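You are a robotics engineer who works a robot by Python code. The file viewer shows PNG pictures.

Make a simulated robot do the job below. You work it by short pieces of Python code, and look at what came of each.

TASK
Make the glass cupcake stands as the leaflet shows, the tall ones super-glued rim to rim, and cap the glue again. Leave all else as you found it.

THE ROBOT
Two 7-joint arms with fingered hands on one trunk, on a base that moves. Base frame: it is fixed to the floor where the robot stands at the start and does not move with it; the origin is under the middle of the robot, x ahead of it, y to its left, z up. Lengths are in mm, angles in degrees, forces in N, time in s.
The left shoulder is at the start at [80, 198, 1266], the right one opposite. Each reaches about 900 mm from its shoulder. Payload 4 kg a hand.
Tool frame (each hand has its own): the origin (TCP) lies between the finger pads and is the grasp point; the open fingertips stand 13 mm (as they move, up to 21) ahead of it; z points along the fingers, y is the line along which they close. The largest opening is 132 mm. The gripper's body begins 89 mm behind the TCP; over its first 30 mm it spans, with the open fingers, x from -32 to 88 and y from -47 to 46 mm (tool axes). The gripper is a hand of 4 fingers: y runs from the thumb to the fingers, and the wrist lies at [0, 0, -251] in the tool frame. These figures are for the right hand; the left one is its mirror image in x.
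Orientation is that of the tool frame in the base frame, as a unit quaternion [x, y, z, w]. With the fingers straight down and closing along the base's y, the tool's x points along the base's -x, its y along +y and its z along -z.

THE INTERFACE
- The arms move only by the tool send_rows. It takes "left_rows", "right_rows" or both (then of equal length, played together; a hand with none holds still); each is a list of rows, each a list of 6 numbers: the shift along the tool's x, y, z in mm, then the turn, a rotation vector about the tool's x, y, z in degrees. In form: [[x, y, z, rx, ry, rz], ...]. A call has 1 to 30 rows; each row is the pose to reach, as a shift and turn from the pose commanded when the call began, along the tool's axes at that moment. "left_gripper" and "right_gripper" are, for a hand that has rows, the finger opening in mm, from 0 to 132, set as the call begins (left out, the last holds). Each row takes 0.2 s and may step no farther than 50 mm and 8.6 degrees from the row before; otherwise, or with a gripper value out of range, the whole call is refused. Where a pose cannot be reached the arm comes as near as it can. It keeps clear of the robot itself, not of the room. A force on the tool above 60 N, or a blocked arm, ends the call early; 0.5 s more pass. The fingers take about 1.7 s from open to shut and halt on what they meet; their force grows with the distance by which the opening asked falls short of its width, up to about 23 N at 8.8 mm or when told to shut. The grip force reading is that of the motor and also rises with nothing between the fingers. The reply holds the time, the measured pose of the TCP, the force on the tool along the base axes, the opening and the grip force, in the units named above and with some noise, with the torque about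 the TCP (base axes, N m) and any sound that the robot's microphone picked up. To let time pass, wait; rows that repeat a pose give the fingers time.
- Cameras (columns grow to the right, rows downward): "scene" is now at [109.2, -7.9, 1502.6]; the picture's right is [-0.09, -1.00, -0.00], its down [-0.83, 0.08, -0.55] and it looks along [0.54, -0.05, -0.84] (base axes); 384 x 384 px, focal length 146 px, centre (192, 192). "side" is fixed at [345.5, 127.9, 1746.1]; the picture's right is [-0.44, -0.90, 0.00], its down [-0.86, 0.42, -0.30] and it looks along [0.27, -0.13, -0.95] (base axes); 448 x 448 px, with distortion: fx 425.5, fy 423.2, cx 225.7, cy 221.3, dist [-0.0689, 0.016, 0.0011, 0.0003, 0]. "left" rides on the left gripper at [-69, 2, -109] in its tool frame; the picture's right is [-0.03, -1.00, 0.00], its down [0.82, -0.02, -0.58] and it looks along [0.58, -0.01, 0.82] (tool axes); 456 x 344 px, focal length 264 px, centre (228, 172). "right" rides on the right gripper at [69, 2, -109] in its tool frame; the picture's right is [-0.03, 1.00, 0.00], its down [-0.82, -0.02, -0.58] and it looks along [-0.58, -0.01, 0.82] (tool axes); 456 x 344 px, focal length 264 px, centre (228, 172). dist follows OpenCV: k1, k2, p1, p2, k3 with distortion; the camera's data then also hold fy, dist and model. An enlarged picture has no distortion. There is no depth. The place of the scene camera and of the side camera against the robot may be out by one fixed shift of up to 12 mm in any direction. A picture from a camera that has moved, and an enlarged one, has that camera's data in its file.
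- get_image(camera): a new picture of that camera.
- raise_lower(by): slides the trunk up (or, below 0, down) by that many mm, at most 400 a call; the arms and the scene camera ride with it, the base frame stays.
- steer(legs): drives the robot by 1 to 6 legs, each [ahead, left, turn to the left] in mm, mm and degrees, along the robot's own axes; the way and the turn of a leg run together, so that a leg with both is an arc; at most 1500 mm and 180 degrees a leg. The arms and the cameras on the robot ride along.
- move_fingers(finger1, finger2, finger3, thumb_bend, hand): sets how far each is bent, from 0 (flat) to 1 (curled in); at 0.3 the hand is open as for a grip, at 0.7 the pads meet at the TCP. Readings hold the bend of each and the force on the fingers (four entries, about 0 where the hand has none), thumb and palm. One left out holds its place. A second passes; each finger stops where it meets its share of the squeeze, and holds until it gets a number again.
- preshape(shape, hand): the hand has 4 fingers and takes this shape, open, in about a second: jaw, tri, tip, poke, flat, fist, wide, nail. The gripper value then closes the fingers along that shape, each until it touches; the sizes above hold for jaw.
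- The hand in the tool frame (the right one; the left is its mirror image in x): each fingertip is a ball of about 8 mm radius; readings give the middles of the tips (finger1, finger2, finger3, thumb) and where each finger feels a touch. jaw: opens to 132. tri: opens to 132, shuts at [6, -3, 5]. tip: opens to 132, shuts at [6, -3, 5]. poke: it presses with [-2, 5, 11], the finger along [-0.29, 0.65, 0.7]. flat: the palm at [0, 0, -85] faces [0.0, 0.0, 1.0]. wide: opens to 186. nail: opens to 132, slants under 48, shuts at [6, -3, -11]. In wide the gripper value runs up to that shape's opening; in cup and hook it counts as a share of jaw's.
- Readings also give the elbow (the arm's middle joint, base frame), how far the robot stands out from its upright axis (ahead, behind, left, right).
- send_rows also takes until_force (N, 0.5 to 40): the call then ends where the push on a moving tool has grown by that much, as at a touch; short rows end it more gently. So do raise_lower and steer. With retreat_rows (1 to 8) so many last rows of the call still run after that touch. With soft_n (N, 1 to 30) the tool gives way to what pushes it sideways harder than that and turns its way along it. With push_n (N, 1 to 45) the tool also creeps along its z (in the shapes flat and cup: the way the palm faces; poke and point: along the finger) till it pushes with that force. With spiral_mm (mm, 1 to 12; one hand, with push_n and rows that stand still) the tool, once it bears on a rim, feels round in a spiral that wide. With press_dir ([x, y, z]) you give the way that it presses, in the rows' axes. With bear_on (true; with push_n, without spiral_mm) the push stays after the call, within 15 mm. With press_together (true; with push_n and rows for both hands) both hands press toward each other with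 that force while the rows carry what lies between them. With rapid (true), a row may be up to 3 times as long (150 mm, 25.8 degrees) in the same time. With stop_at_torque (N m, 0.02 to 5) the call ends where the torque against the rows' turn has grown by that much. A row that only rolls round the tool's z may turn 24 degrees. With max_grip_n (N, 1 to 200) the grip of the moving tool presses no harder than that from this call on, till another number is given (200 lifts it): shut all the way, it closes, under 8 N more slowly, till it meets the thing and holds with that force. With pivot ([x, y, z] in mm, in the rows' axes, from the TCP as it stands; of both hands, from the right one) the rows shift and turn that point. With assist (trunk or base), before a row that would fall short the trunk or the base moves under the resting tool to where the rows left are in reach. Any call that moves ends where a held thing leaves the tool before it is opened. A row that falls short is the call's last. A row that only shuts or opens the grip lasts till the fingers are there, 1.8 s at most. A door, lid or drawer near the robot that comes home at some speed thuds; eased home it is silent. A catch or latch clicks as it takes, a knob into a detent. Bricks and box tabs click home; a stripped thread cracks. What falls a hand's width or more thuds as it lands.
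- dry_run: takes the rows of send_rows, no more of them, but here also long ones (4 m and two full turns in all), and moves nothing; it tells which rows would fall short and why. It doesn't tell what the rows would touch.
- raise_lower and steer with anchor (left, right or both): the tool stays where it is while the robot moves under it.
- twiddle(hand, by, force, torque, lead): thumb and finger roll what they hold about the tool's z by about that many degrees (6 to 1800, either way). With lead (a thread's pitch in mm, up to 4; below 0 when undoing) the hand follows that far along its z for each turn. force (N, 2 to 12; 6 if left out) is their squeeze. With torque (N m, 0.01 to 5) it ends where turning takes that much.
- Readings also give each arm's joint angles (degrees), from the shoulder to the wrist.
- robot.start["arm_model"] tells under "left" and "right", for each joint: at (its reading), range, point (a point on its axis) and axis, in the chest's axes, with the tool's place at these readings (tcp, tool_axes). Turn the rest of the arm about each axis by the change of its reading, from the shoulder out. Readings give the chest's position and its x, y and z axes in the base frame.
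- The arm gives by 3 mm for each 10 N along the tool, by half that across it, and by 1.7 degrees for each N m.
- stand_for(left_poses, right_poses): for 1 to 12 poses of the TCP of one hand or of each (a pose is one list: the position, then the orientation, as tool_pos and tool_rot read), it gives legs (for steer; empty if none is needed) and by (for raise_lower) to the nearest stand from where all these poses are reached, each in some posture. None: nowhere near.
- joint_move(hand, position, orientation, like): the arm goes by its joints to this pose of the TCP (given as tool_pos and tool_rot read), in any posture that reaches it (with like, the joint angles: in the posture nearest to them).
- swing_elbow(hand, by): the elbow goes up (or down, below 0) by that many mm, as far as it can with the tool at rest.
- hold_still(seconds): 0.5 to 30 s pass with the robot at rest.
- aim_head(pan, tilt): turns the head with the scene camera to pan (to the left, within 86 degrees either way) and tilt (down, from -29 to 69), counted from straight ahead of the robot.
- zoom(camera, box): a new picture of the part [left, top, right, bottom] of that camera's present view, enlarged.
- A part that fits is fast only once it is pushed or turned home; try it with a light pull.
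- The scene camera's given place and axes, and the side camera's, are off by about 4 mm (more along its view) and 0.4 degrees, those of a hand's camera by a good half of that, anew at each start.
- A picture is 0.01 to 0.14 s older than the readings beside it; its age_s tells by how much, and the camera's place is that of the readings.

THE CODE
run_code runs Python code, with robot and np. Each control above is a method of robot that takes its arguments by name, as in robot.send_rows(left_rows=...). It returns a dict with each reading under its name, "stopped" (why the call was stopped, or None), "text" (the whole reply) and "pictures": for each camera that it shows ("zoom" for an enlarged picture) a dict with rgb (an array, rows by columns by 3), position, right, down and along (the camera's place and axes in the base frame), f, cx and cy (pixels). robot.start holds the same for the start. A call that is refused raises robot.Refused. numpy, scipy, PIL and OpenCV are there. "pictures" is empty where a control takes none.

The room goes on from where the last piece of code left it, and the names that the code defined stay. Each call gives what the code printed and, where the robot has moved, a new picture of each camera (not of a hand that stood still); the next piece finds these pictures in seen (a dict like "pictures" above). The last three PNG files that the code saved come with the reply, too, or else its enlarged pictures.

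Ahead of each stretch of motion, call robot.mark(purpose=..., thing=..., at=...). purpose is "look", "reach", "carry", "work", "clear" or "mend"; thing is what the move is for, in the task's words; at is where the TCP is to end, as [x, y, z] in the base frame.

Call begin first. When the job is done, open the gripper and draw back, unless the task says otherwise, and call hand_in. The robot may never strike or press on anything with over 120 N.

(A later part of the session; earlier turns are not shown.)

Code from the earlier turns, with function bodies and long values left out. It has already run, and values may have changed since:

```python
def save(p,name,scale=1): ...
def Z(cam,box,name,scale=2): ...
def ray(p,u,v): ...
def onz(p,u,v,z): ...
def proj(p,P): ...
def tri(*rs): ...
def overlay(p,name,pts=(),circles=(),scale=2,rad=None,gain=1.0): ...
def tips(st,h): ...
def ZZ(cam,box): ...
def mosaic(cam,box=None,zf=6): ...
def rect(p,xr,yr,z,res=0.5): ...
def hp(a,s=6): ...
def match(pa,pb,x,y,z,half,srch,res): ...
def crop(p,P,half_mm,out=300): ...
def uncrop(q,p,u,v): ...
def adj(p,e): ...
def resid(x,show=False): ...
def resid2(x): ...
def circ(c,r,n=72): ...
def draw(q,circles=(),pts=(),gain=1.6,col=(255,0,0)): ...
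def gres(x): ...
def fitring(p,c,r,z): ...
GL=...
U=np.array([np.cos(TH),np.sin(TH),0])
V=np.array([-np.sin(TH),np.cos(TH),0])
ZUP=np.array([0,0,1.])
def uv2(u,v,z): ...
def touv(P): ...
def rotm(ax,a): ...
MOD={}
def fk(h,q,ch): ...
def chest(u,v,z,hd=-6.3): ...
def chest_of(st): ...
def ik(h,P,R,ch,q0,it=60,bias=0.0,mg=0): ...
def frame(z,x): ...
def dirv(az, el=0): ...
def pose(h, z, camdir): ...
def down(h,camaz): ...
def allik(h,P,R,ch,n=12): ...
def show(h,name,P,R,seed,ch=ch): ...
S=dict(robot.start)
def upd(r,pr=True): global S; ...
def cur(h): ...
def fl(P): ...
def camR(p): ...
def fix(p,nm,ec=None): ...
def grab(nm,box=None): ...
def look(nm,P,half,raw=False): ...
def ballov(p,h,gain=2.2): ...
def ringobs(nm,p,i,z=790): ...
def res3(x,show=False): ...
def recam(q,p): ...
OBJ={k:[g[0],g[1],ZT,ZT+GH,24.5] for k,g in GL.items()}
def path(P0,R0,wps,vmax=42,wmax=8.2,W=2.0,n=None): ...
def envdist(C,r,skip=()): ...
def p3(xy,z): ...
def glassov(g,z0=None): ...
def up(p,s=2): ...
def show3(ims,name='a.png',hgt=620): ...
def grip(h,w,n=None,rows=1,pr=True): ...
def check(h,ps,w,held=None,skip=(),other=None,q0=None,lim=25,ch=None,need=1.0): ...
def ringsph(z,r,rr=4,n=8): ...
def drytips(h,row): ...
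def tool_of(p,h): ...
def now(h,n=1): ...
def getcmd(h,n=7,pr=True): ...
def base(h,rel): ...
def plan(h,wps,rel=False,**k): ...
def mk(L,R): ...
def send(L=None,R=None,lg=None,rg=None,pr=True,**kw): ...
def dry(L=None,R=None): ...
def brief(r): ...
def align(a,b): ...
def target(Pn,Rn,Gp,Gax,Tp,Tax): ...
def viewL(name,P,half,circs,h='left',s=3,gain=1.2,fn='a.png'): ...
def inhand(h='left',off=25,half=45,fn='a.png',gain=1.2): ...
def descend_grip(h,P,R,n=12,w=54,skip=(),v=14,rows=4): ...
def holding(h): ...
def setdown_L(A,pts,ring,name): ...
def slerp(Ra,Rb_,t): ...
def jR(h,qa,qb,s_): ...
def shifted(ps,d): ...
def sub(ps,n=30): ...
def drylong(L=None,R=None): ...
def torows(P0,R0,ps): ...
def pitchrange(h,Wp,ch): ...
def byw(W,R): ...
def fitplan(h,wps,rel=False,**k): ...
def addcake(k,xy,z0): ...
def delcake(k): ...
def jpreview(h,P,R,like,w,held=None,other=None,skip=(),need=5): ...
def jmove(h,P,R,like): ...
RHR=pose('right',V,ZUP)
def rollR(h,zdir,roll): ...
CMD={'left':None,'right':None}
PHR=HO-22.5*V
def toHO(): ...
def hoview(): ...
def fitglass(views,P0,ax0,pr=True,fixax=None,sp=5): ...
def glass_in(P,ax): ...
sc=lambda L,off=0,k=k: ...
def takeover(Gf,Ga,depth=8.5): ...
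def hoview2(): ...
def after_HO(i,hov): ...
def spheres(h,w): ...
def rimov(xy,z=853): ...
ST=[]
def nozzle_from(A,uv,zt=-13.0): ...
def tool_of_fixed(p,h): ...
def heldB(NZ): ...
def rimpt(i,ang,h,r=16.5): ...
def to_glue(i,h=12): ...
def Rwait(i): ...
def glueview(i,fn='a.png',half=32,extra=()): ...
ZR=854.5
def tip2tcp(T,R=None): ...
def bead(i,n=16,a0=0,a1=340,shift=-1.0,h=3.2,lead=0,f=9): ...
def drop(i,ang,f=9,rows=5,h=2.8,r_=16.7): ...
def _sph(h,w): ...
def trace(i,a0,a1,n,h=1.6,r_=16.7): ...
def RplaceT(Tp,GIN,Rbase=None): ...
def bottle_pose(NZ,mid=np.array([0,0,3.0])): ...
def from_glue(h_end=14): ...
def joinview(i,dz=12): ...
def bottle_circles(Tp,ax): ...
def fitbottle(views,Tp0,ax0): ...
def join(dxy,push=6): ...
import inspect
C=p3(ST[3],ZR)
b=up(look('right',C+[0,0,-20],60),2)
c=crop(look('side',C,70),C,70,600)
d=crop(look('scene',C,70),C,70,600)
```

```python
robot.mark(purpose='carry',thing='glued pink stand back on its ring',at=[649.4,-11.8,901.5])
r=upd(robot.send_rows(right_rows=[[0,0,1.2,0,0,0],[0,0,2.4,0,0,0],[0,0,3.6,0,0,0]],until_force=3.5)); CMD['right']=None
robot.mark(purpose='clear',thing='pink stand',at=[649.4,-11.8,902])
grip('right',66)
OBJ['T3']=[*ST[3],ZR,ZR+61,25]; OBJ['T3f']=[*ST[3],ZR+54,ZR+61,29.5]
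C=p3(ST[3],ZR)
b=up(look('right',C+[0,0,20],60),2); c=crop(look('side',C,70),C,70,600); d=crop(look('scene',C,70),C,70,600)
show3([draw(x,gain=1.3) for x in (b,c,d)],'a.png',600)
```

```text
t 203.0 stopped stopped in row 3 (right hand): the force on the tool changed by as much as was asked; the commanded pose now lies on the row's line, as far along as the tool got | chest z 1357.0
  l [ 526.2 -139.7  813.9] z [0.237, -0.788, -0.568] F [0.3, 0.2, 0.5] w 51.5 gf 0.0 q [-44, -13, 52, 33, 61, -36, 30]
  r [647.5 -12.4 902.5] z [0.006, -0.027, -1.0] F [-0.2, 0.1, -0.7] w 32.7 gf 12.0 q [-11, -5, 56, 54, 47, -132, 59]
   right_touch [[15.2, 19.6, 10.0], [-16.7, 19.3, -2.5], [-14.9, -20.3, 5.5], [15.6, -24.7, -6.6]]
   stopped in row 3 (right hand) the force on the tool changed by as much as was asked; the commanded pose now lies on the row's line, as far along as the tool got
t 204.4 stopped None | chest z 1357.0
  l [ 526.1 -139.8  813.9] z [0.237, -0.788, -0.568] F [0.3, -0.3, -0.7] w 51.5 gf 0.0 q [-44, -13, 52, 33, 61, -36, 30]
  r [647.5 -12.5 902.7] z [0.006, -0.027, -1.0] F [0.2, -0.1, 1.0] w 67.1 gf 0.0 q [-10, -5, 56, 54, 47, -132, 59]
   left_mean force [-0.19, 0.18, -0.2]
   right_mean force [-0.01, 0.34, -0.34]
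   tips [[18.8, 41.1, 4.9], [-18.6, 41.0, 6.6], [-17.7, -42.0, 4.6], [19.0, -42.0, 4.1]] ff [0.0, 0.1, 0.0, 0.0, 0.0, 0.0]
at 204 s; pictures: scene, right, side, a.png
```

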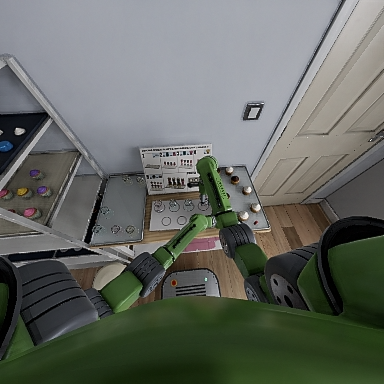

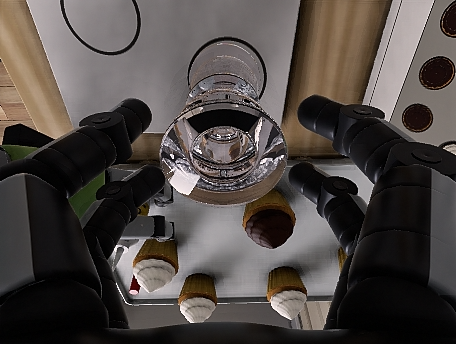

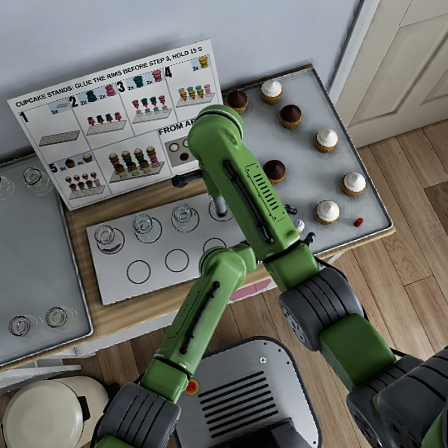

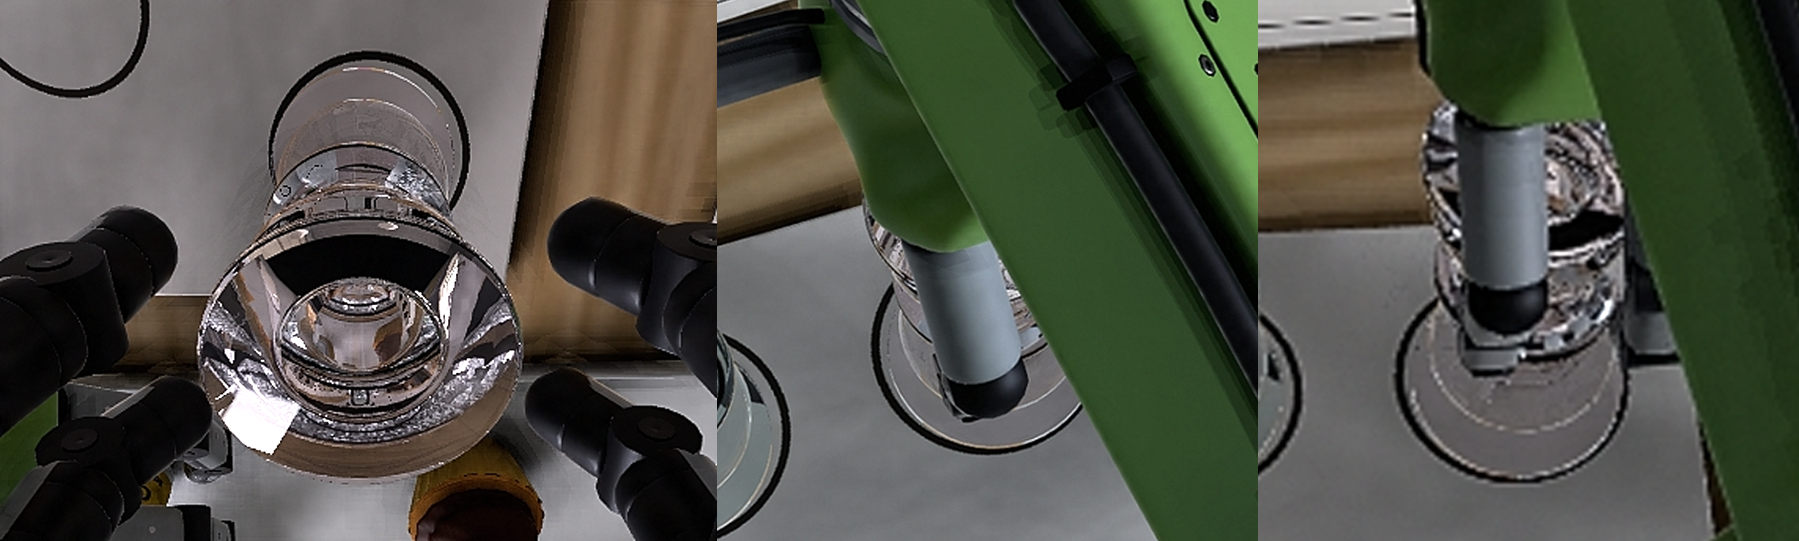

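```python
Rd=down('left',-90)
g=GL['Tl2']+[1,1.5]
PL0,RL0=base('left',False); PR0,RR0=base('right',False)
zl=RL0[:,2]
psL=fitplan('left',[(PL0-30*zl+[0,0,6],RL0,14),(PL0-70*zl+[0,0,25],RL0,30),(uv2(545,200,925),pose('left',dirv(-85,-45),ZUP),48),(uv2(610,500,925),pose('left',dirv(-90,-75),ZUP),48),(p3(g,885),Rd,40),(p3(g,868),Rd,14)])
psR=fitplan('right',[(PR0+[0,0,40],RR0,10),(PR0+[0,0,75]-10*V,RR0,6),(PHR-45*V,RHR,20)])
print(len(psL),len(psR))
n=max(len(psL),len(psR)); psL=psL+[psL[-1]]*(n-len(psL)); psR=psR+[psR[-1]]*(n-len(psR))
check('left',psL,52,other=('right',66,psR),need=None); check('right',psR,66,other=('left',52,psL),need=None)
dry(L=psL,R=psR)
```

```text
left cmd [ 526.4 -139.5  813.4] meas-cmd [-0.3 -0.3  0.5] rot [0.0, 0.03, -0.01]
   right cmd [649.7 -11.8 902. ] meas-cmd [-2.2 -0.7  0.7] rot [-0.02, 0.01, -0.11]
23 23
 check left 23 rows; ik (0.0, 0.0, 22) q [  30.1   15.8   40.2   38.6   38.7 -116.     8.4] {'table': (4.9, 0, 10), 'lips': (13.0, 0, 11), 'shelf': (20.7, 22, 25), 'Tl2': (15.9, 22, 0), 'bottle': (8.7, 0, 10), 'nozzle': (18.3, 2, 0), 'otherhand': (14.4, 6, 7)}
 check right 23 rows; ik (0.0, 0.0, 22) q [  17.5  -12.1   62.1   29.2  138.  -136.4   40. ] {'T3': (9.0, 0, 10), 'T3f': (4.6, 1, 10), 'otherhand': (14.4, 6, 10)}
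 dry: every row is in reach
at 204 s; pictures: scene, side
```

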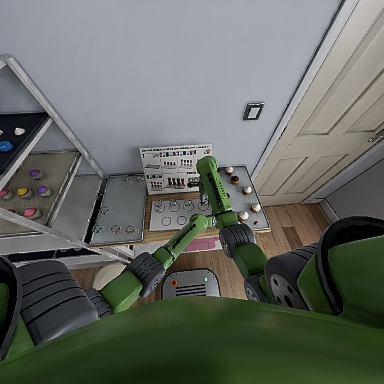

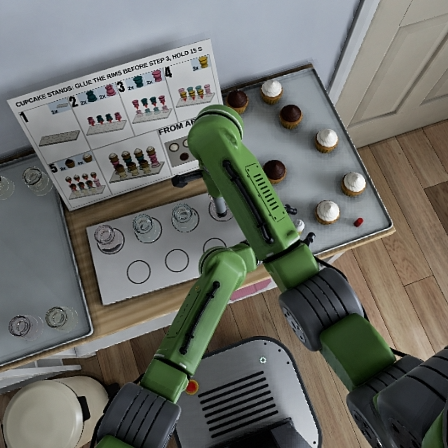

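```python
psL=fitplan('left',[(PL0-30*zl+[0,0,6],RL0,14),(PL0-70*zl+[0,0,22],RL0,30),(uv2(505,150,895),pose('left',dirv(-82,-42),ZUP),48),(uv2(590,480,920),pose('left',dirv(-90,-72),ZUP),48),(p3(g,888),Rd,40),(p3(g,868),Rd,14)])
psR=fitplan('right',[(PR0+[-1,0,40],RR0,10),(PR0+[0,0,75]-10*V,RR0,9),(PHR-45*V,RHR,20)])
n=max(len(psL),len(psR)); psL=psL+[psL[-1]]*(n-len(psL)); psR=psR+[psR[-1]]*(n-len(psR))
check('left',psL,52,other=('right',66,psR),need=3); check('right',psR,66,other=('left',52,psL),need=3)
t=dry(L=psL,R=psR); assert 'every row' in t
robot.mark(purpose='reach',thing='teal glass for the top of the next stand',at=fl(p3(g,868)))
send(L=psL,R=psR)
A=viewL('',p3(g,825),50,glassov(g),s=2)
c=crop(look('side',p3(ST[3],860),90),p3(ST[3],860),90,700); d=crop(look('scene',p3(ST[3],860),90),p3(ST[3],860),90,700)
show3([draw(x,gain=1.3) for x in (c,d)],'b.png',700)
```

```text
check left 23 rows; ik (0.0, 0.0, 22) q [  30.1   15.7   40.4   38.4   38.7 -115.9    8.4] {'table': (5.0, 0, 10), 'lips': (13.0, 0, 11), 'shelf': (20.7, 22, 25), 'Tl2': (15.9, 22, 0), 'bottle': (8.7, 0, 10), 'nozzle': (18.4, 2, 0)}
 check right 23 rows; ik (0.0, 0.0, 22) q [  17.5  -11.8   60.5   31.3  138.3 -136.5   40.8] {'T3': (9.1, 0, 10), 'T3f': (4.8, 1, 10)}
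 dry: every row is in reach
t 207.6 stopped stopped in row 13 (left hand): the arm was blocked (arm near the robot's body); the commanded pose is now the measured one | chest z 1351.5
  l [548.9 174.6 901. ] z [0.075, -0.649, -0.757] F [0.0, -0.2, 0.7] w 51.5 gf 0.1 q [3, -51, 86, 55, 74, -106, 35]
  r [642.7 -10.  983.3] z [0.003, 0.221, -0.975] F [0.7, -0.6, 0.4] w 66.7 gf 0.1 q [-3, -12, 77, 47, 70, -143, 64]
   stopped in row 13 (left hand) the arm was blocked (arm near the robot's body); the commanded pose is now the measured one
at 208 s; pictures: scene, right, left, side, a.png, b.png
```

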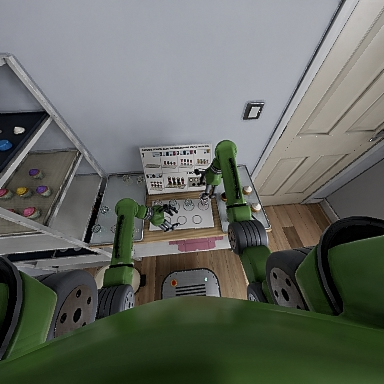

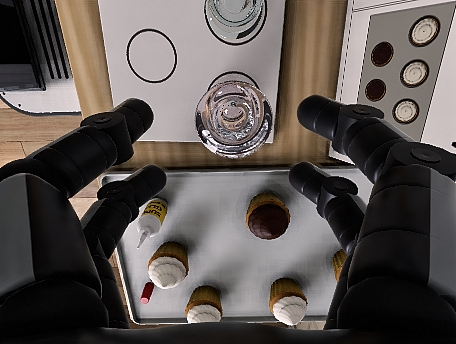

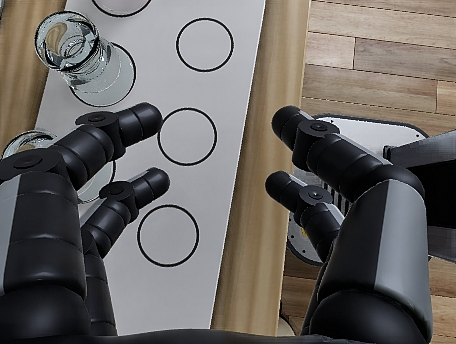

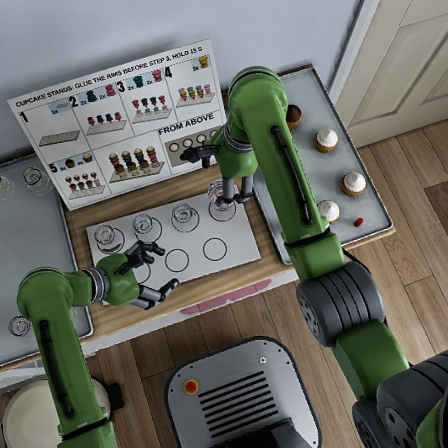

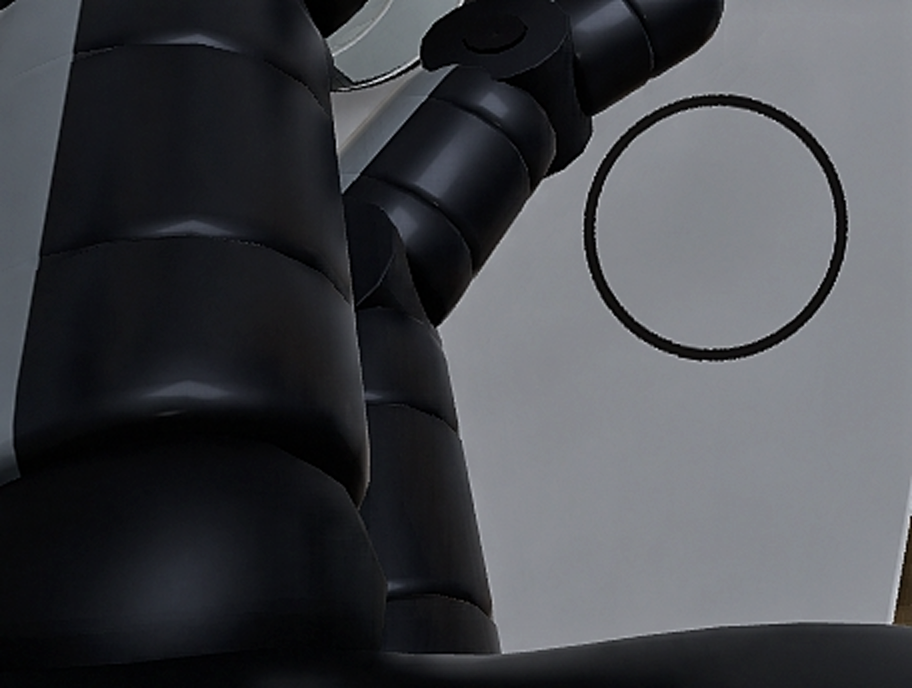

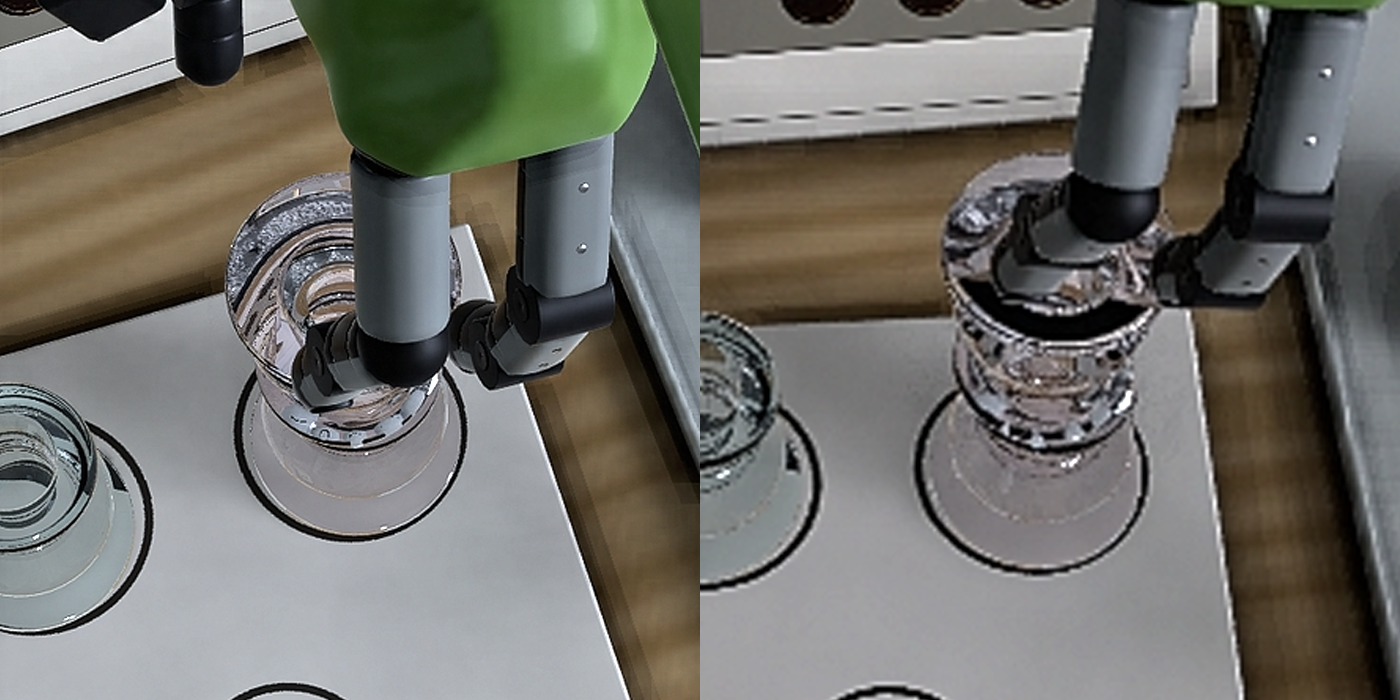

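```python
print(S['left_elbow'],touv(S['left_elbow']),touv(S['chest position']))
print(MOD['left']['rg'].tolist())
def qtrace(h,ps,q0=None,bias=2,ch=None,pr=True):
    q=np.array(S[h+'_joint angles'] if q0 is None else q0,float); ch=ch or chest_of(S); out=[]
    for i,(P,R) in enumerate(ps):
        q,e,a=ik(h,P,R,ch,q,25,bias=bias,mg=0.0); out.append(q.copy())
        if pr: print(i,np.round(q).astype(int).tolist(),'elb',np.round(touv(fk(h,q,ch)[2][3]-ch[0])).tolist(),round(e,1))
    return np.array(out)
q0=[-44.2, -12.7, 52.1, 32.6, 60.8, -35.9, 29.6]
qtrace('left',psL,q0); print(); qtrace('left',psL[:14],q0,bias=0);
```

```text
[243.6, 354.4, 1131.9] [ 203.2  379.  1131.9] [ 128.1  181.9 1351.5]
[[-107.0, 107.0], [-66.0, 124.0], [-26.0, 95.0], [2.0, 147.0], [-164.0, 164.0], [-164.0, 164.0], [-172.0, 172.0]]
0 [-44, -14, 53, 34, 60, -37, 31] elb [146.0, 132.0, -270.0] 0.0
1 [-43, -16, 55, 36, 59, -38, 33] elb [140.0, 139.0, -270.0] 0.0
2 [-42, -20, 58, 39, 58, -41, 35] elb [132.0, 149.0, -269.0] 0.0
3 [-41, -25, 62, 43, 57, -44, 38] elb [120.0, 161.0, -266.0] 0.0
4 [-39, -32, 66, 48, 58, -49, 40] elb [104.0, 177.0, -262.0] 0.0
5 [-34, -39, 69, 54, 61, -57, 40] elb [87.0, 192.0, -258.0] 0.0
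6 [-26, -44, 71, 59, 65, -68, 39] elb [71.0, 202.0, -254.0] 0.0
7 [-18, -48, 72, 63, 70, -80, 38] elb [57.0, 205.0, -251.0] 0.0
8 [-10, -49, 74, 65, 73, -92, 39] elb [54.0, 202.0, -248.0] 0.0
9 [-2, -48, 75, 65, 75, -103, 40] elb [62.0, 199.0, -246.0] 0.0
10 [4, -45, 76, 63, 76, -113, 41] elb [77.0, 198.0, -244.0] 0.0
11 [9, -41, 77, 61, 77, -121, 41] elb [96.0, 201.0, -241.0] 0.0
12 [14, -36, 78, 57, 77, -128, 41] elb [117.0, 208.0, -238.0] 0.0
13 [18, -30, 77, 53, 77, -134, 40] elb [138.0, 218.0, -233.0] 0.0
14 [21, -24, 76, 49, 75, -138, 38] elb [159.0, 230.0, -228.0] 0.0
15 [24, -17, 73, 45, 72, -139, 35] elb [180.0, 244.0, -223.0] 0.0
16 [26, -10, 68, 43, 66, -138, 30] elb [198.0, 257.0, -223.0] 0.0
17 [27, -3, 62, 43, 60, -135, 25] elb [215.0, 269.0, -223.0] 0.0
18 [28, 4, 55, 42, 53, -130, 20] elb [231.0, 281.0, -223.0] 0.0
19 [29, 11, 48, 40, 46, -125, 15] elb [246.0, 293.0, -221.0] 0.0
20 [30, 15, 43, 39, 41, -120, 11] elb [255.0, 300.0, -221.0] 0.0
21 [30, 16, 41, 39, 40, -118, 10] elb [256.0, 301.0, -223.0] 0.0
22 [30, 16, 41, 38, 39, -117, 9] elb [256.0, 301.0, -224.0] 0.0

0 [-44, -14, 54, 33, 60, -37, 31] elb [147.0, 132.0, -269.0] 0.0
1 [-43, -17, 56, 34, 60, -38, 32] elb [141.0, 139.0, -267.0] 0.0
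2 [-42, -21, 60, 36, 59, -40, 34] elb [133.0, 148.0, -265.0] 0.0
3 [-41, -26, 65, 39, 58, -43, 36] elb [121.0, 160.0, -260.0] 0.0
4 [-39, -33, 70, 44, 59, -48, 38] elb [106.0, 175.0, -253.0] 0.0
5 [-34, -41, 75, 48, 61, -55, 37] elb [90.0, 190.0, -247.0] 0.0
6 [-26, -47, 78, 52, 66, -66, 36] elb [73.0, 200.0, -240.0] 0.0
7 [-18, -52, 81, 54, 70, -77, 34] elb [61.0, 203.0, -232.0] 0.0
8 [-10, -54, 84, 55, 72, -88, 34] elb [57.0, 201.0, -225.0] 0.0
9 [-2, -54, 87, 54, 73, -98, 34] elb [65.0, 199.0, -220.0] 0.0
10 [4, -51, 89, 51, 73, -107, 34] elb [80.0, 198.0, -215.0] 0.0
11 [9, -47, 91, 47, 73, -114, 34] elb [98.0, 201.0, -211.0] 0.0
12 [14, -41, 91, 43, 72, -121, 33] elb [117.0, 208.0, -207.0] 0.0
13 [18, -35, 90, 39, 71, -126, 32] elb [138.0, 218.0, -203.0] 0.0
at 208 s; pictures: none, as the robot has not moved
```

```python
def elbowchk(h,ps,q0=None,ch=None):
    ch=ch or chest_of(S); Q=qtrace(h,ps,q0,bias=0.5,ch=ch,pr=False)
    d=[np.linalg.norm((fk(h,q,ch)[2][3]-ch[0])[:2]) for q in Q]
    print('   ',h,'minJ2 %.0f at %d, elbow r min %.0f at %d, |J6|min %.0f'%(Q[:,1].min(),Q[:,1].argmin(),min(d),int(np.argmin(d)),np.abs(Q[:,5]).min()),'end',np.round(Q[-1]).astype(int).tolist()); return Q
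def pad(psL,psR):
    n=max(len(psL),len(psR)); return psL+[psL[-1]]*(n-len(psL)),psR+[psR[-1]]*(n-len(psR))
CMD['left']=CMD['right']=None
PL0,RL0=base('left',False); PR0,RR0=base('right',False)
psL=fitplan('left',[(uv2(585,330,925),pose('left',dirv(-88,-58),ZUP),30),(uv2(625,520,920),pose('left',dirv(-90,-76),ZUP),42),(p3(g,888),Rd,40),(p3(g,868),Rd,14)])
psR=fitplan('right',[(PHR-45*V,RHR,20)])
psL,psR=pad(psL,psR)
check('left',psL,52,other=('right',66,psR),need=3); check('right',psR,66,other=('left',52,psL),need=3)
elbowchk('left',psL); elbowchk('right',psR)
t=dry(L=psL,R=psR); assert 'every row' in t
robot.mark(purpose='reach',thing='teal glass for the top of the next stand',at=fl(p3(g,868)))
send(L=psL,R=psR)
A=viewL('',p3(g,825),50,glassov(g),s=2)
c=crop(look('side',p3(ST[3],860),90),p3(ST[3],860),90,700); d=crop(look('scene',p3(ST[3],860),90),p3(ST[3],860),90,700)
show3([draw(x,gain=1.3) for x in (c,d)],'b.png',700)
```

```text
left cmd [548.7 172.5 899.8] meas-cmd [0.2 2.1 1.2] rot [0.11, 0.14, -0.11]
   right cmd [642.9 -10.9 983.5] meas-cmd [-0.2  0.9 -0.2] rot [0.14, 0.11, 0.1]
 check left 15 rows; ik (0.0, 0.0, 14) q [  29.9   15.5   42.4   36.8   38.7 -116.1    8.7] {'shelf': (20.7, 14, 25), 'Tl2': (15.9, 14, 0)}
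 check right 15 rows; ik (0.0, 0.0, 14) q [  17.5  -11.5   59.5   33.2  138.8 -136.6   42.4] {}
    left minJ2 -49 at 0, elbow r min 213 at 0, |J6|min 107 end [30, 15, 45, 34, 38, -115, 8]
    right minJ2 -16 at 5, elbow r min 287 at 0, |J6|min 135 end [18, -12, 62, 30, 138, -136, 41]
 dry: every row is in reach
t 209.3 stopped stopped in row 5 (right hand): the arm was blocked; the commanded pose is now the measured one | chest z 1348.8
  l [582.2 216.5 913.3] z [0.048, -0.599, -0.799] F [-0.8, 0.4, 0.1] w 51.5 gf 0.0 q [9, -42, 88, 48, 76, -117, 37]
  r [634.9  -0.2 990.2] z [0.001, 0.452, -0.892] F [0.7, 0.1, -0.3] w 66.7 gf 0.1 q [4, -15, 80, 46, 82, -140, 60]
   the left upper arm leant on something, up to 40 N 
   hardest press of base, trunk or arm so far 33 N
   stopped in row 5 (right hand) the arm was blocked; the commanded pose is now the measured one
at 209 s; hardest press of base, trunk or arm so far: 33 N; pictures: scene, right, left, side, a.png, b.png
```

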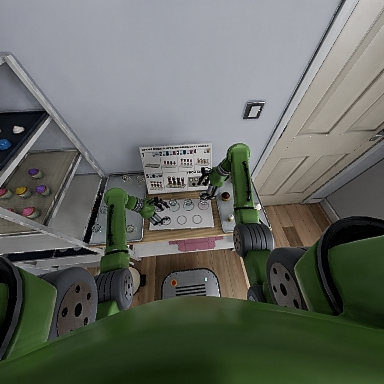

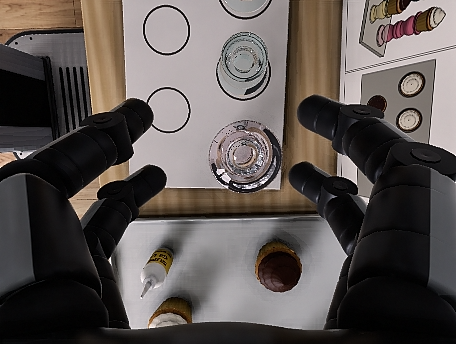

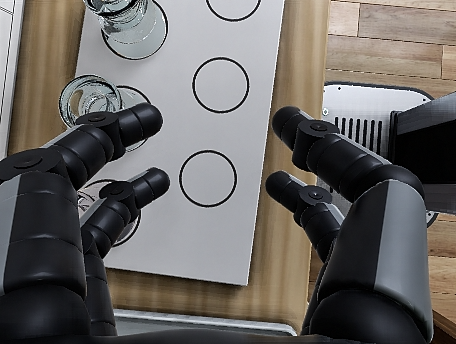

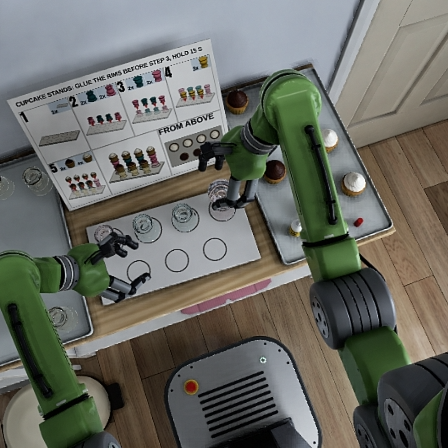

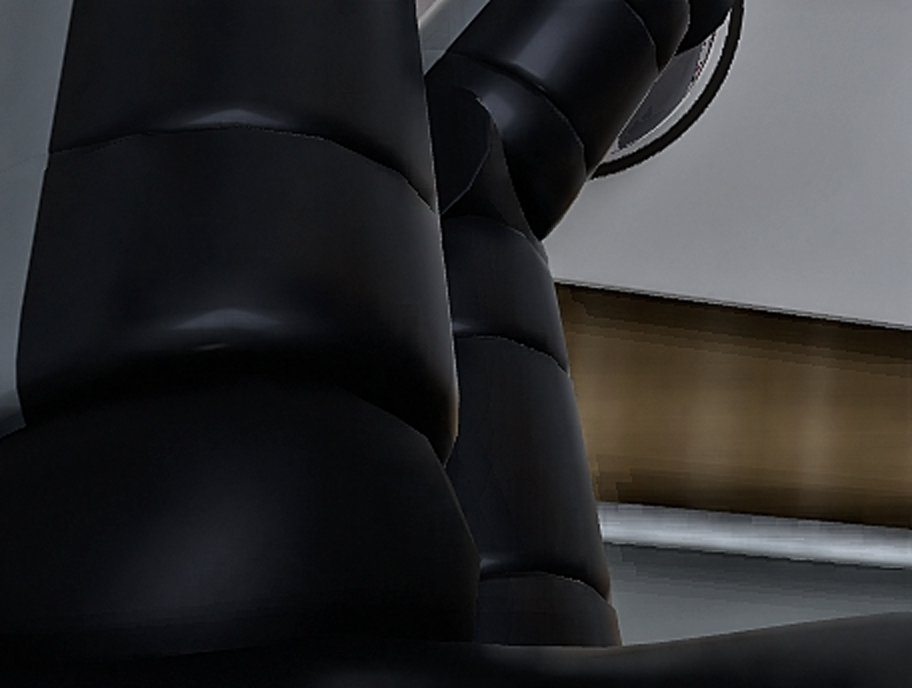

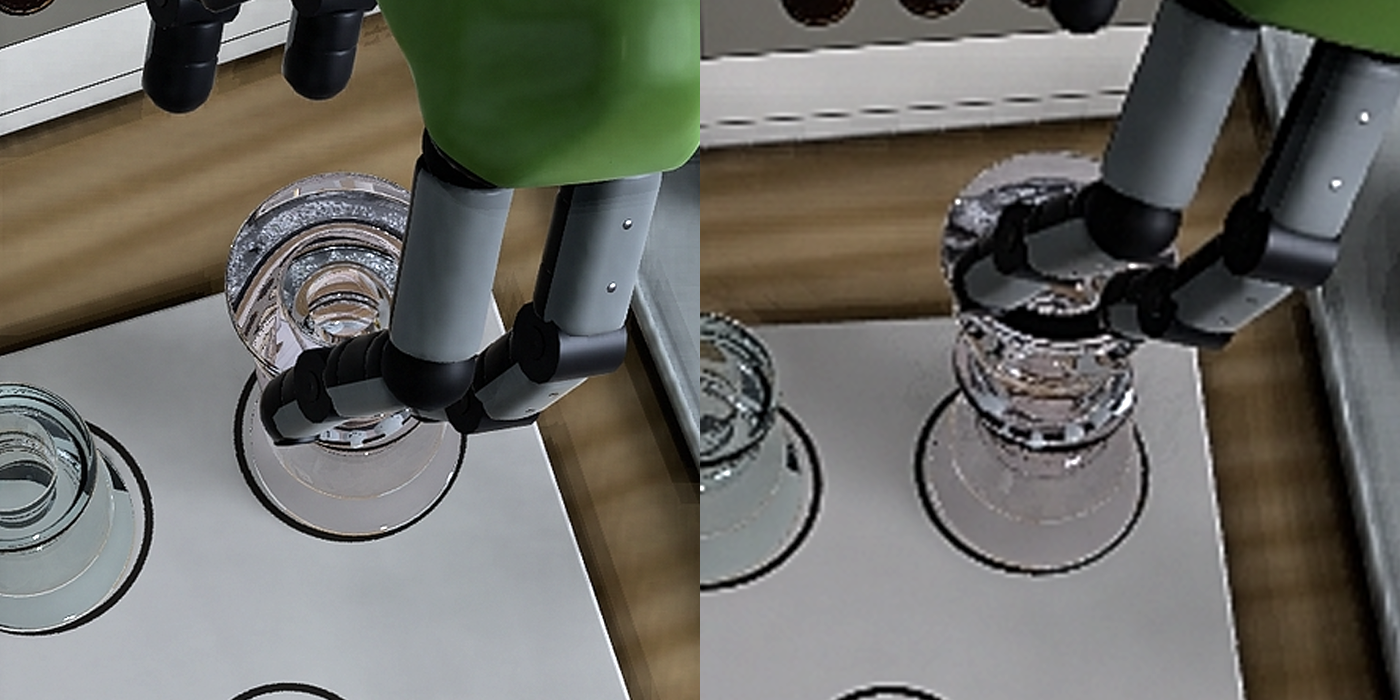

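```python
print(S['text'])
ch_=chest_of(S)
for nm,q in (('now',S['left_joint angles']),('first stop',[3,-51,86,55,74,-106,35]),('bottle',[-44.2,-12.7,52.1,32.6,60.8,-35.9,29.6])):
    p,Rr,pts,axs=fk('left',np.array(q,float),ch_)
    print(nm); 
    for a,b in zip(pts,axs): print('   ',np.round(ch_[1].T@(a-ch_[0])).tolist(),np.round(ch_[1].T@b,2).tolist())
a=robot.get_image(camera='scene')['pictures']['scene']; b=robot.get_image(camera='side')['pictures']['side']
a=ZZ('scene',[0,150,190,340]); b=ZZ('side',[0,248,200,448])
show3([draw(up(x,2),gain=1.4) for x in (a,b)],'a.png',850)
```

```text
t: 209.3
left_tool_pos: [582.2, 216.5, 913.3]
left_tool_rot: [0.685, 0.656, -0.226, 0.222]
left_contact_force: [-0.8, 0.4, 0.1]
left_wrist_torque: [-0.02, 0.02, 0.0]
left_width: 51.5
left_gripper_force: 0.0
left_shape: jaw
left_bend: [0.54, 0.54, 0.54, 0.55]
left_finger forces: [0.0, 0.0, 0.0, 0.0, 0.0, 0.0]
left_fingertips: [[-17.9, 33.5, 5.7], [17.2, 34.8, 5.1], [17.9, -34.5, 4.4], [-19.3, -32.5, 5.7]]
left_joint angles: [8.6, -42.5, 88.0, 47.8, 76.2, -116.8, 36.9]
left_elbow: [282.2, 355.0, 1133.2]
right_tool_pos: [634.9, -0.2, 990.2]
right_tool_rot: [0.727, 0.647, 0.173, -0.155]
right_contact_force: [0.7, 0.1, -0.3]
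right_wrist_torque: [0.02, -0.02, -0.03]
right_width: 66.7
right_gripper_force: 0.1
right_shape: jaw
right_bend: [0.5, 0.5, 0.5, 0.5]
right_finger forces: [0.0, 0.0, 0.0, 0.0, 0.0, 0.1]
right_fingertips: [[18.8, 41.1, 4.9], [-18.6, 41.0, 6.6], [-17.9, -40.8, 4.6], [19.0, -42.0, 4.1]]
right_joint angles: [3.8, -15.2, 79.5, 45.5, 82.4, -140.0, 60.3]
right_elbow: [325.2, -58.4, 1143.2]
left joints allow a turn about the tool's z of: [240.0, -30.0]
right joints allow a turn about the tool's z of: [120.0, -250.0]
the left upper arm leant on something, up to 40 N
trunk travel left (down, up): [-758.0, 82.0]
robot x, y, heading: [145.9, 162.7, -6.0]
stands out: [574.0, 275.0, 308.0, 286.0]
chest position: [148.4, 166.6, 1348.8]
chest axes: [[0.9943, -0.1064, -0.0013], [0.1064, 0.9943, -0.0001], [0.0013, -0.0001, 1.0]]
head pan, tilt: [-5.4, 56.8]
hardest press of base, trunk or arm so far: 33 N
stops so far: 5
stopped in row 5 (right hand): the arm was blocked; the commanded pose is now the measured one
now
    [78.0, 198.0, 100.0] [-0.0, 0.0, 1.0]
    [78.0, 198.0, 0.0] [0.15, -0.99, 0.0]
    [-34.0, 181.0, -124.0] [0.15, -0.99, 0.0]
    [110.0, 203.0, -216.0] [0.15, -0.99, 0.0]
    [208.0, 218.0, -246.0] [-0.99, -0.15, -0.06]
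    [413.0, 249.0, -234.0] [-0.51, -0.29, 0.81]
    [417.0, 207.0, -290.0] [-0.05, 0.6, 0.8]
first stop
    [78.0, 198.0, 100.0] [-0.0, 0.0, 1.0]
    [78.0, 198.0, 0.0] [0.05, -1.0, 0.0]
    [-52.0, 191.0, -106.0] [0.05, -1.0, 0.0]
    [74.0, 198.0, -222.0] [0.05, -1.0, 0.0]
    [171.0, 203.0, -258.0] [-1.0, -0.05, -0.0]
    [379.0, 214.0, -258.0] [-0.49, -0.26, 0.83]
    [384.0, 169.0, -311.0] [-0.08, 0.64, 0.76]
bottle
    [78.0, 198.0, 100.0] [-0.0, 0.0, 1.0]
    [78.0, 198.0, 0.0] [-0.7, -0.72, -0.0]
    [52.0, 224.0, -164.0] [-0.7, -0.72, -0.0]
    [149.0, 130.0, -270.0] [-0.7, -0.72, -0.0]
    [207.0, 73.0, -335.0] [-0.68, 0.66, 0.31]
    [349.0, -65.0, -399.0] [-0.47, -0.13, 0.87]
    [365.0, -120.0, -438.0] [-0.23, 0.79, 0.57]
at 209 s; hardest press of base, trunk or arm so far: 33 N; pictures: a.png
```

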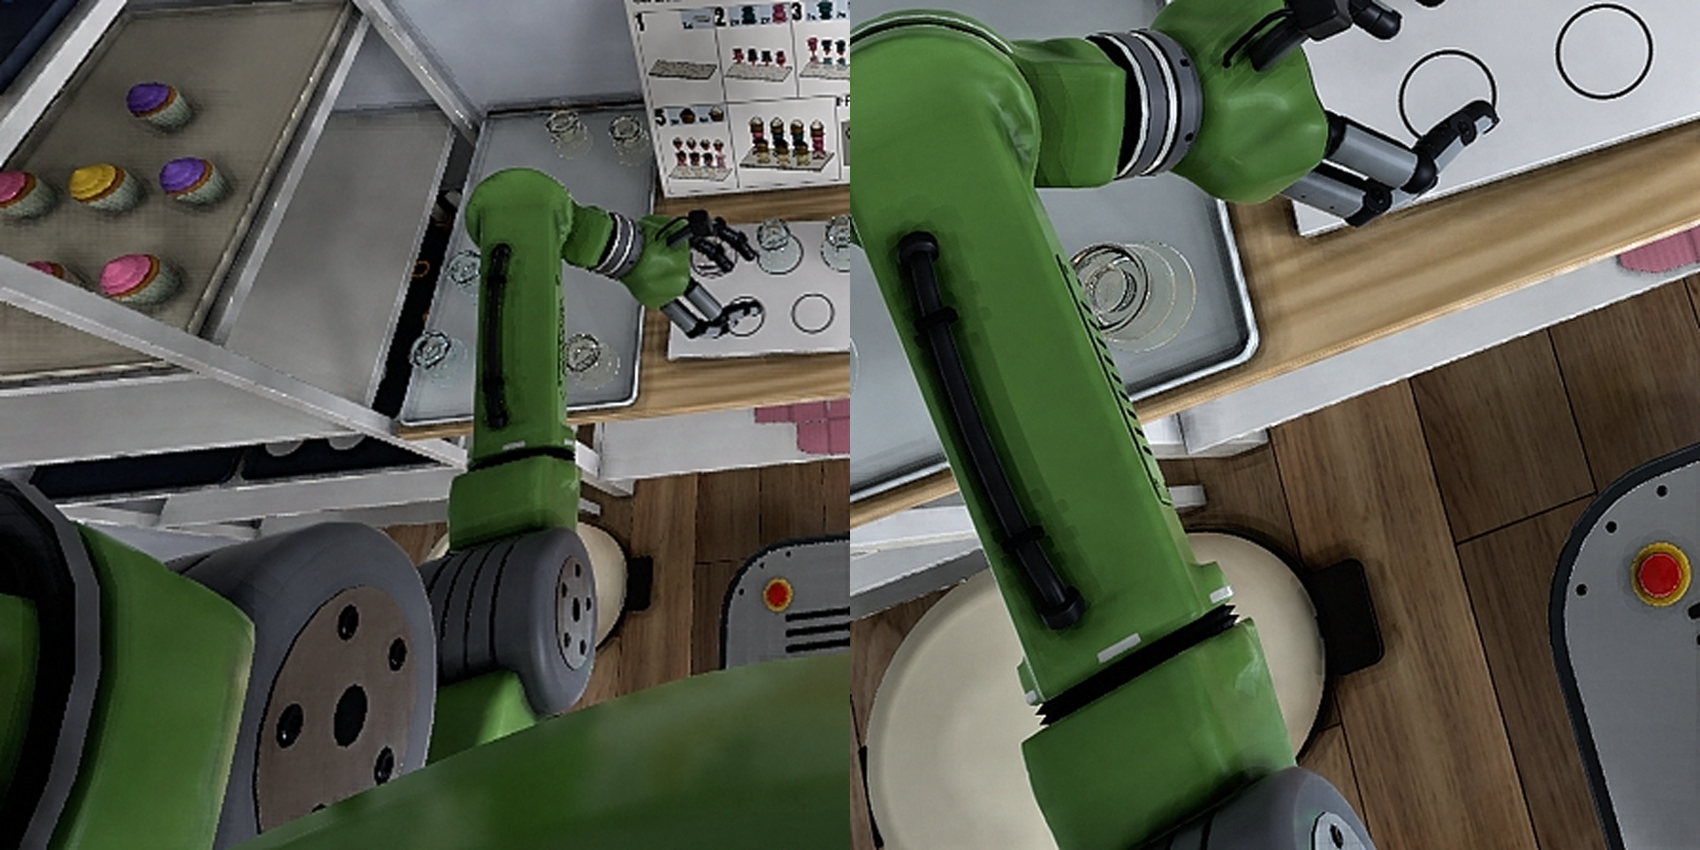

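```python
def elbowchk(h,ps,q0=None,ch=None,need=True):
    ch=ch or chest_of(S); Q=qtrace(h,ps,q0,bias=0.0,ch=ch,pr=False); sy=1 if h=='left' else -1
    J=np.array([ch[1].T@(fk(h,q,ch)[2][2]-ch[0]) for q in Q]); J[:,1]*=sy
    m=(J[:,1]-200)+0.6*(J[:,0]+10)       # rough margin of the upper arm from the trunk (contact came at about -35)
    print('   ',h,'minJ2 %.0f at %d; trunk margin %.0f at %d'%(Q[:,1].min(),Q[:,1].argmin(),m.min(),m.argmin()),np.round(J[m.argmin()]).tolist(),'|J6|min %.0f'%np.abs(Q[:,5]).min(),'end',np.round(Q[-1]).astype(int).tolist())
    if need: assert m.min()>-5,'upper arm near trunk'
    return Q,m
CMD['left']=CMD['right']=None
PL0,RL0=base('left',False); PR0,RR0=base('right',False)
psL=fitplan('left',[(PL0+85*U+[0,0,10],RL0,20),(uv2(665,440,930),pose('left',dirv(-88,-64),ZUP),30),(uv2(655,590,915),pose('left',dirv(-90,-82),ZUP),38),(p3(g,888),Rd,36),(p3(g,868),Rd,14)])
check('left',psL,52,other=('right',66,[cur('right')]),need=3)
Q,m=elbowchk('left',psL,need=False); print(np.round(m)); print(np.round(Q).astype(int)[:8])
t=dry(L=psL)
psR=fitplan('right',[(PHR-45*V,RHR,20)]); Q,m=elbowchk('right',psR,need=False); print(np.round(m),np.round(Q).astype(int))
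```

```text
left cmd [581.7 217.3 912.5] meas-cmd [ 0.5 -0.8  0.8] rot [0.03, 0.11, 0.04]
   right cmd [636.3   0.6 989.7] meas-cmd [-1.4 -0.8  0.5] rot [-0.01, 0.25, -0.0]
 check left 19 rows; ik (0.0, 0.0, 18) q [  29.9   15.2   42.5   37.6   39.3 -117.1    9.2] {'shelf': (20.7, 18, 25), 'Tl2': (15.9, 18, 0)}
    left minJ2 -41 at 0; trunk margin -30 at 0 [-30.0, 182.0, -127.0] |J6|min 115 end [30, 14, 46, 33, 38, -115, 8]
[-30. -22. -12.  -0.  11.  18.  23.  29.  37.  47.  56.  63.  70.  77.  84.  88.  91.  93.  93.]
[[   8  -41   87   47   76 -117   37]
 [   8  -37   86   44   76 -117   37]
 [   7  -31   84   40   76 -116   38]
 [   7  -25   82   37   76 -116   38]
 [   7  -20   80   34   76 -116   38]
 [   9  -15   78   31   75 -118   38]
 [  11  -12   77   29   75 -121   37]
 [  14   -9   76   28   75 -123   36]]
 dry: every row is in reach
    right minJ2 -17 at 3; trunk margin 10 at 5 [33.0, 184.0, -161.0] |J6|min 135 end [18, -13, 65, 27, 138, -137, 41]
[20. 17. 14. 11. 10. 10. 11. 14. 16. 17.] [[   5  -15   79   45   84 -139   59]
 [   7  -16   79   45   89 -138   57]
 [  10  -16   78   43   96 -137   55]
 [  13  -17   77   41  103 -136   52]
 [  15  -17   75   39  110 -135   49]
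 [  16  -16   73   37  117 -135   47]
 [  17  -15   71   34  124 -135   45]
 [  18  -14   68   31  131 -136   42]
 [  18  -13   66   28  136 -136   41]
 [  18  -13   65   27  138 -137   41]]
at 209 s; hardest press of base, trunk or arm so far: 33 N; pictures: scene, side
```

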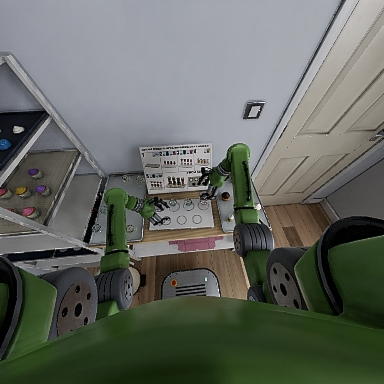

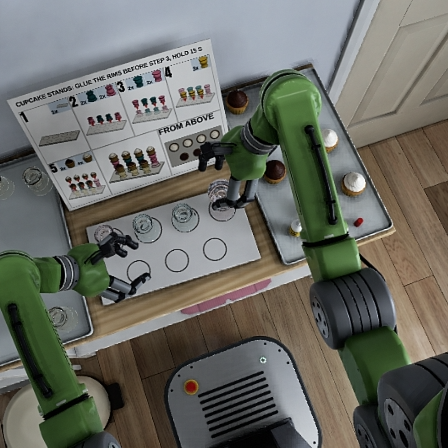

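```python
psR=[(PR0,RR0)]*6+fitplan('right',[(PHR-45*V,RHR,20)])
psL,psR=pad(psL,psR)
check('right',psR,66,other=('left',52,psL),need=3)
robot.mark(purpose='reach',thing='teal glass for the top of the next stand',at=fl(p3(g,868)))
r=send(L=psL,R=psR)
A=viewL('',p3(g,825),50,glassov(g),s=2)
c=crop(look('side',p3(ST[3],860),90),p3(ST[3],860),90,700); d=crop(look('scene',p3(ST[3],860),90),p3(ST[3],860),90,700)
show3([draw(x,gain=1.3) for x in (c,d)],'b.png',700)
```

```text
check right 19 rows; ik (0.0, 0.0, 18) q [  17.6  -12.1   60.3   33.5  139.  -136.7   42.9] {}
t 214.0 stopped None | chest z 1343.5
  l [716.6 560.7 867.3] z [-0.003, -0.003, -1.0] F [-0.4, -0.6, -0.6] w 51.5 gf 0.0 q [30, 13, 49, 32, 38, -115, 8]
  r [ 607.7   47.4 1019.6] z [0.0, 1.0, -0.002] F [-0.2, 0.6, -0.6] w 66.7 gf 0.1 q [18, -14, 68, 26, 138, -136, 40]
   the left upper arm leant on something, up to 16 N 
   hardest press of base, trunk or arm so far 33 N
at 214 s; hardest press of base, trunk or arm so far: 33 N; pictures: scene, right, left, side, a.png, b.png
```

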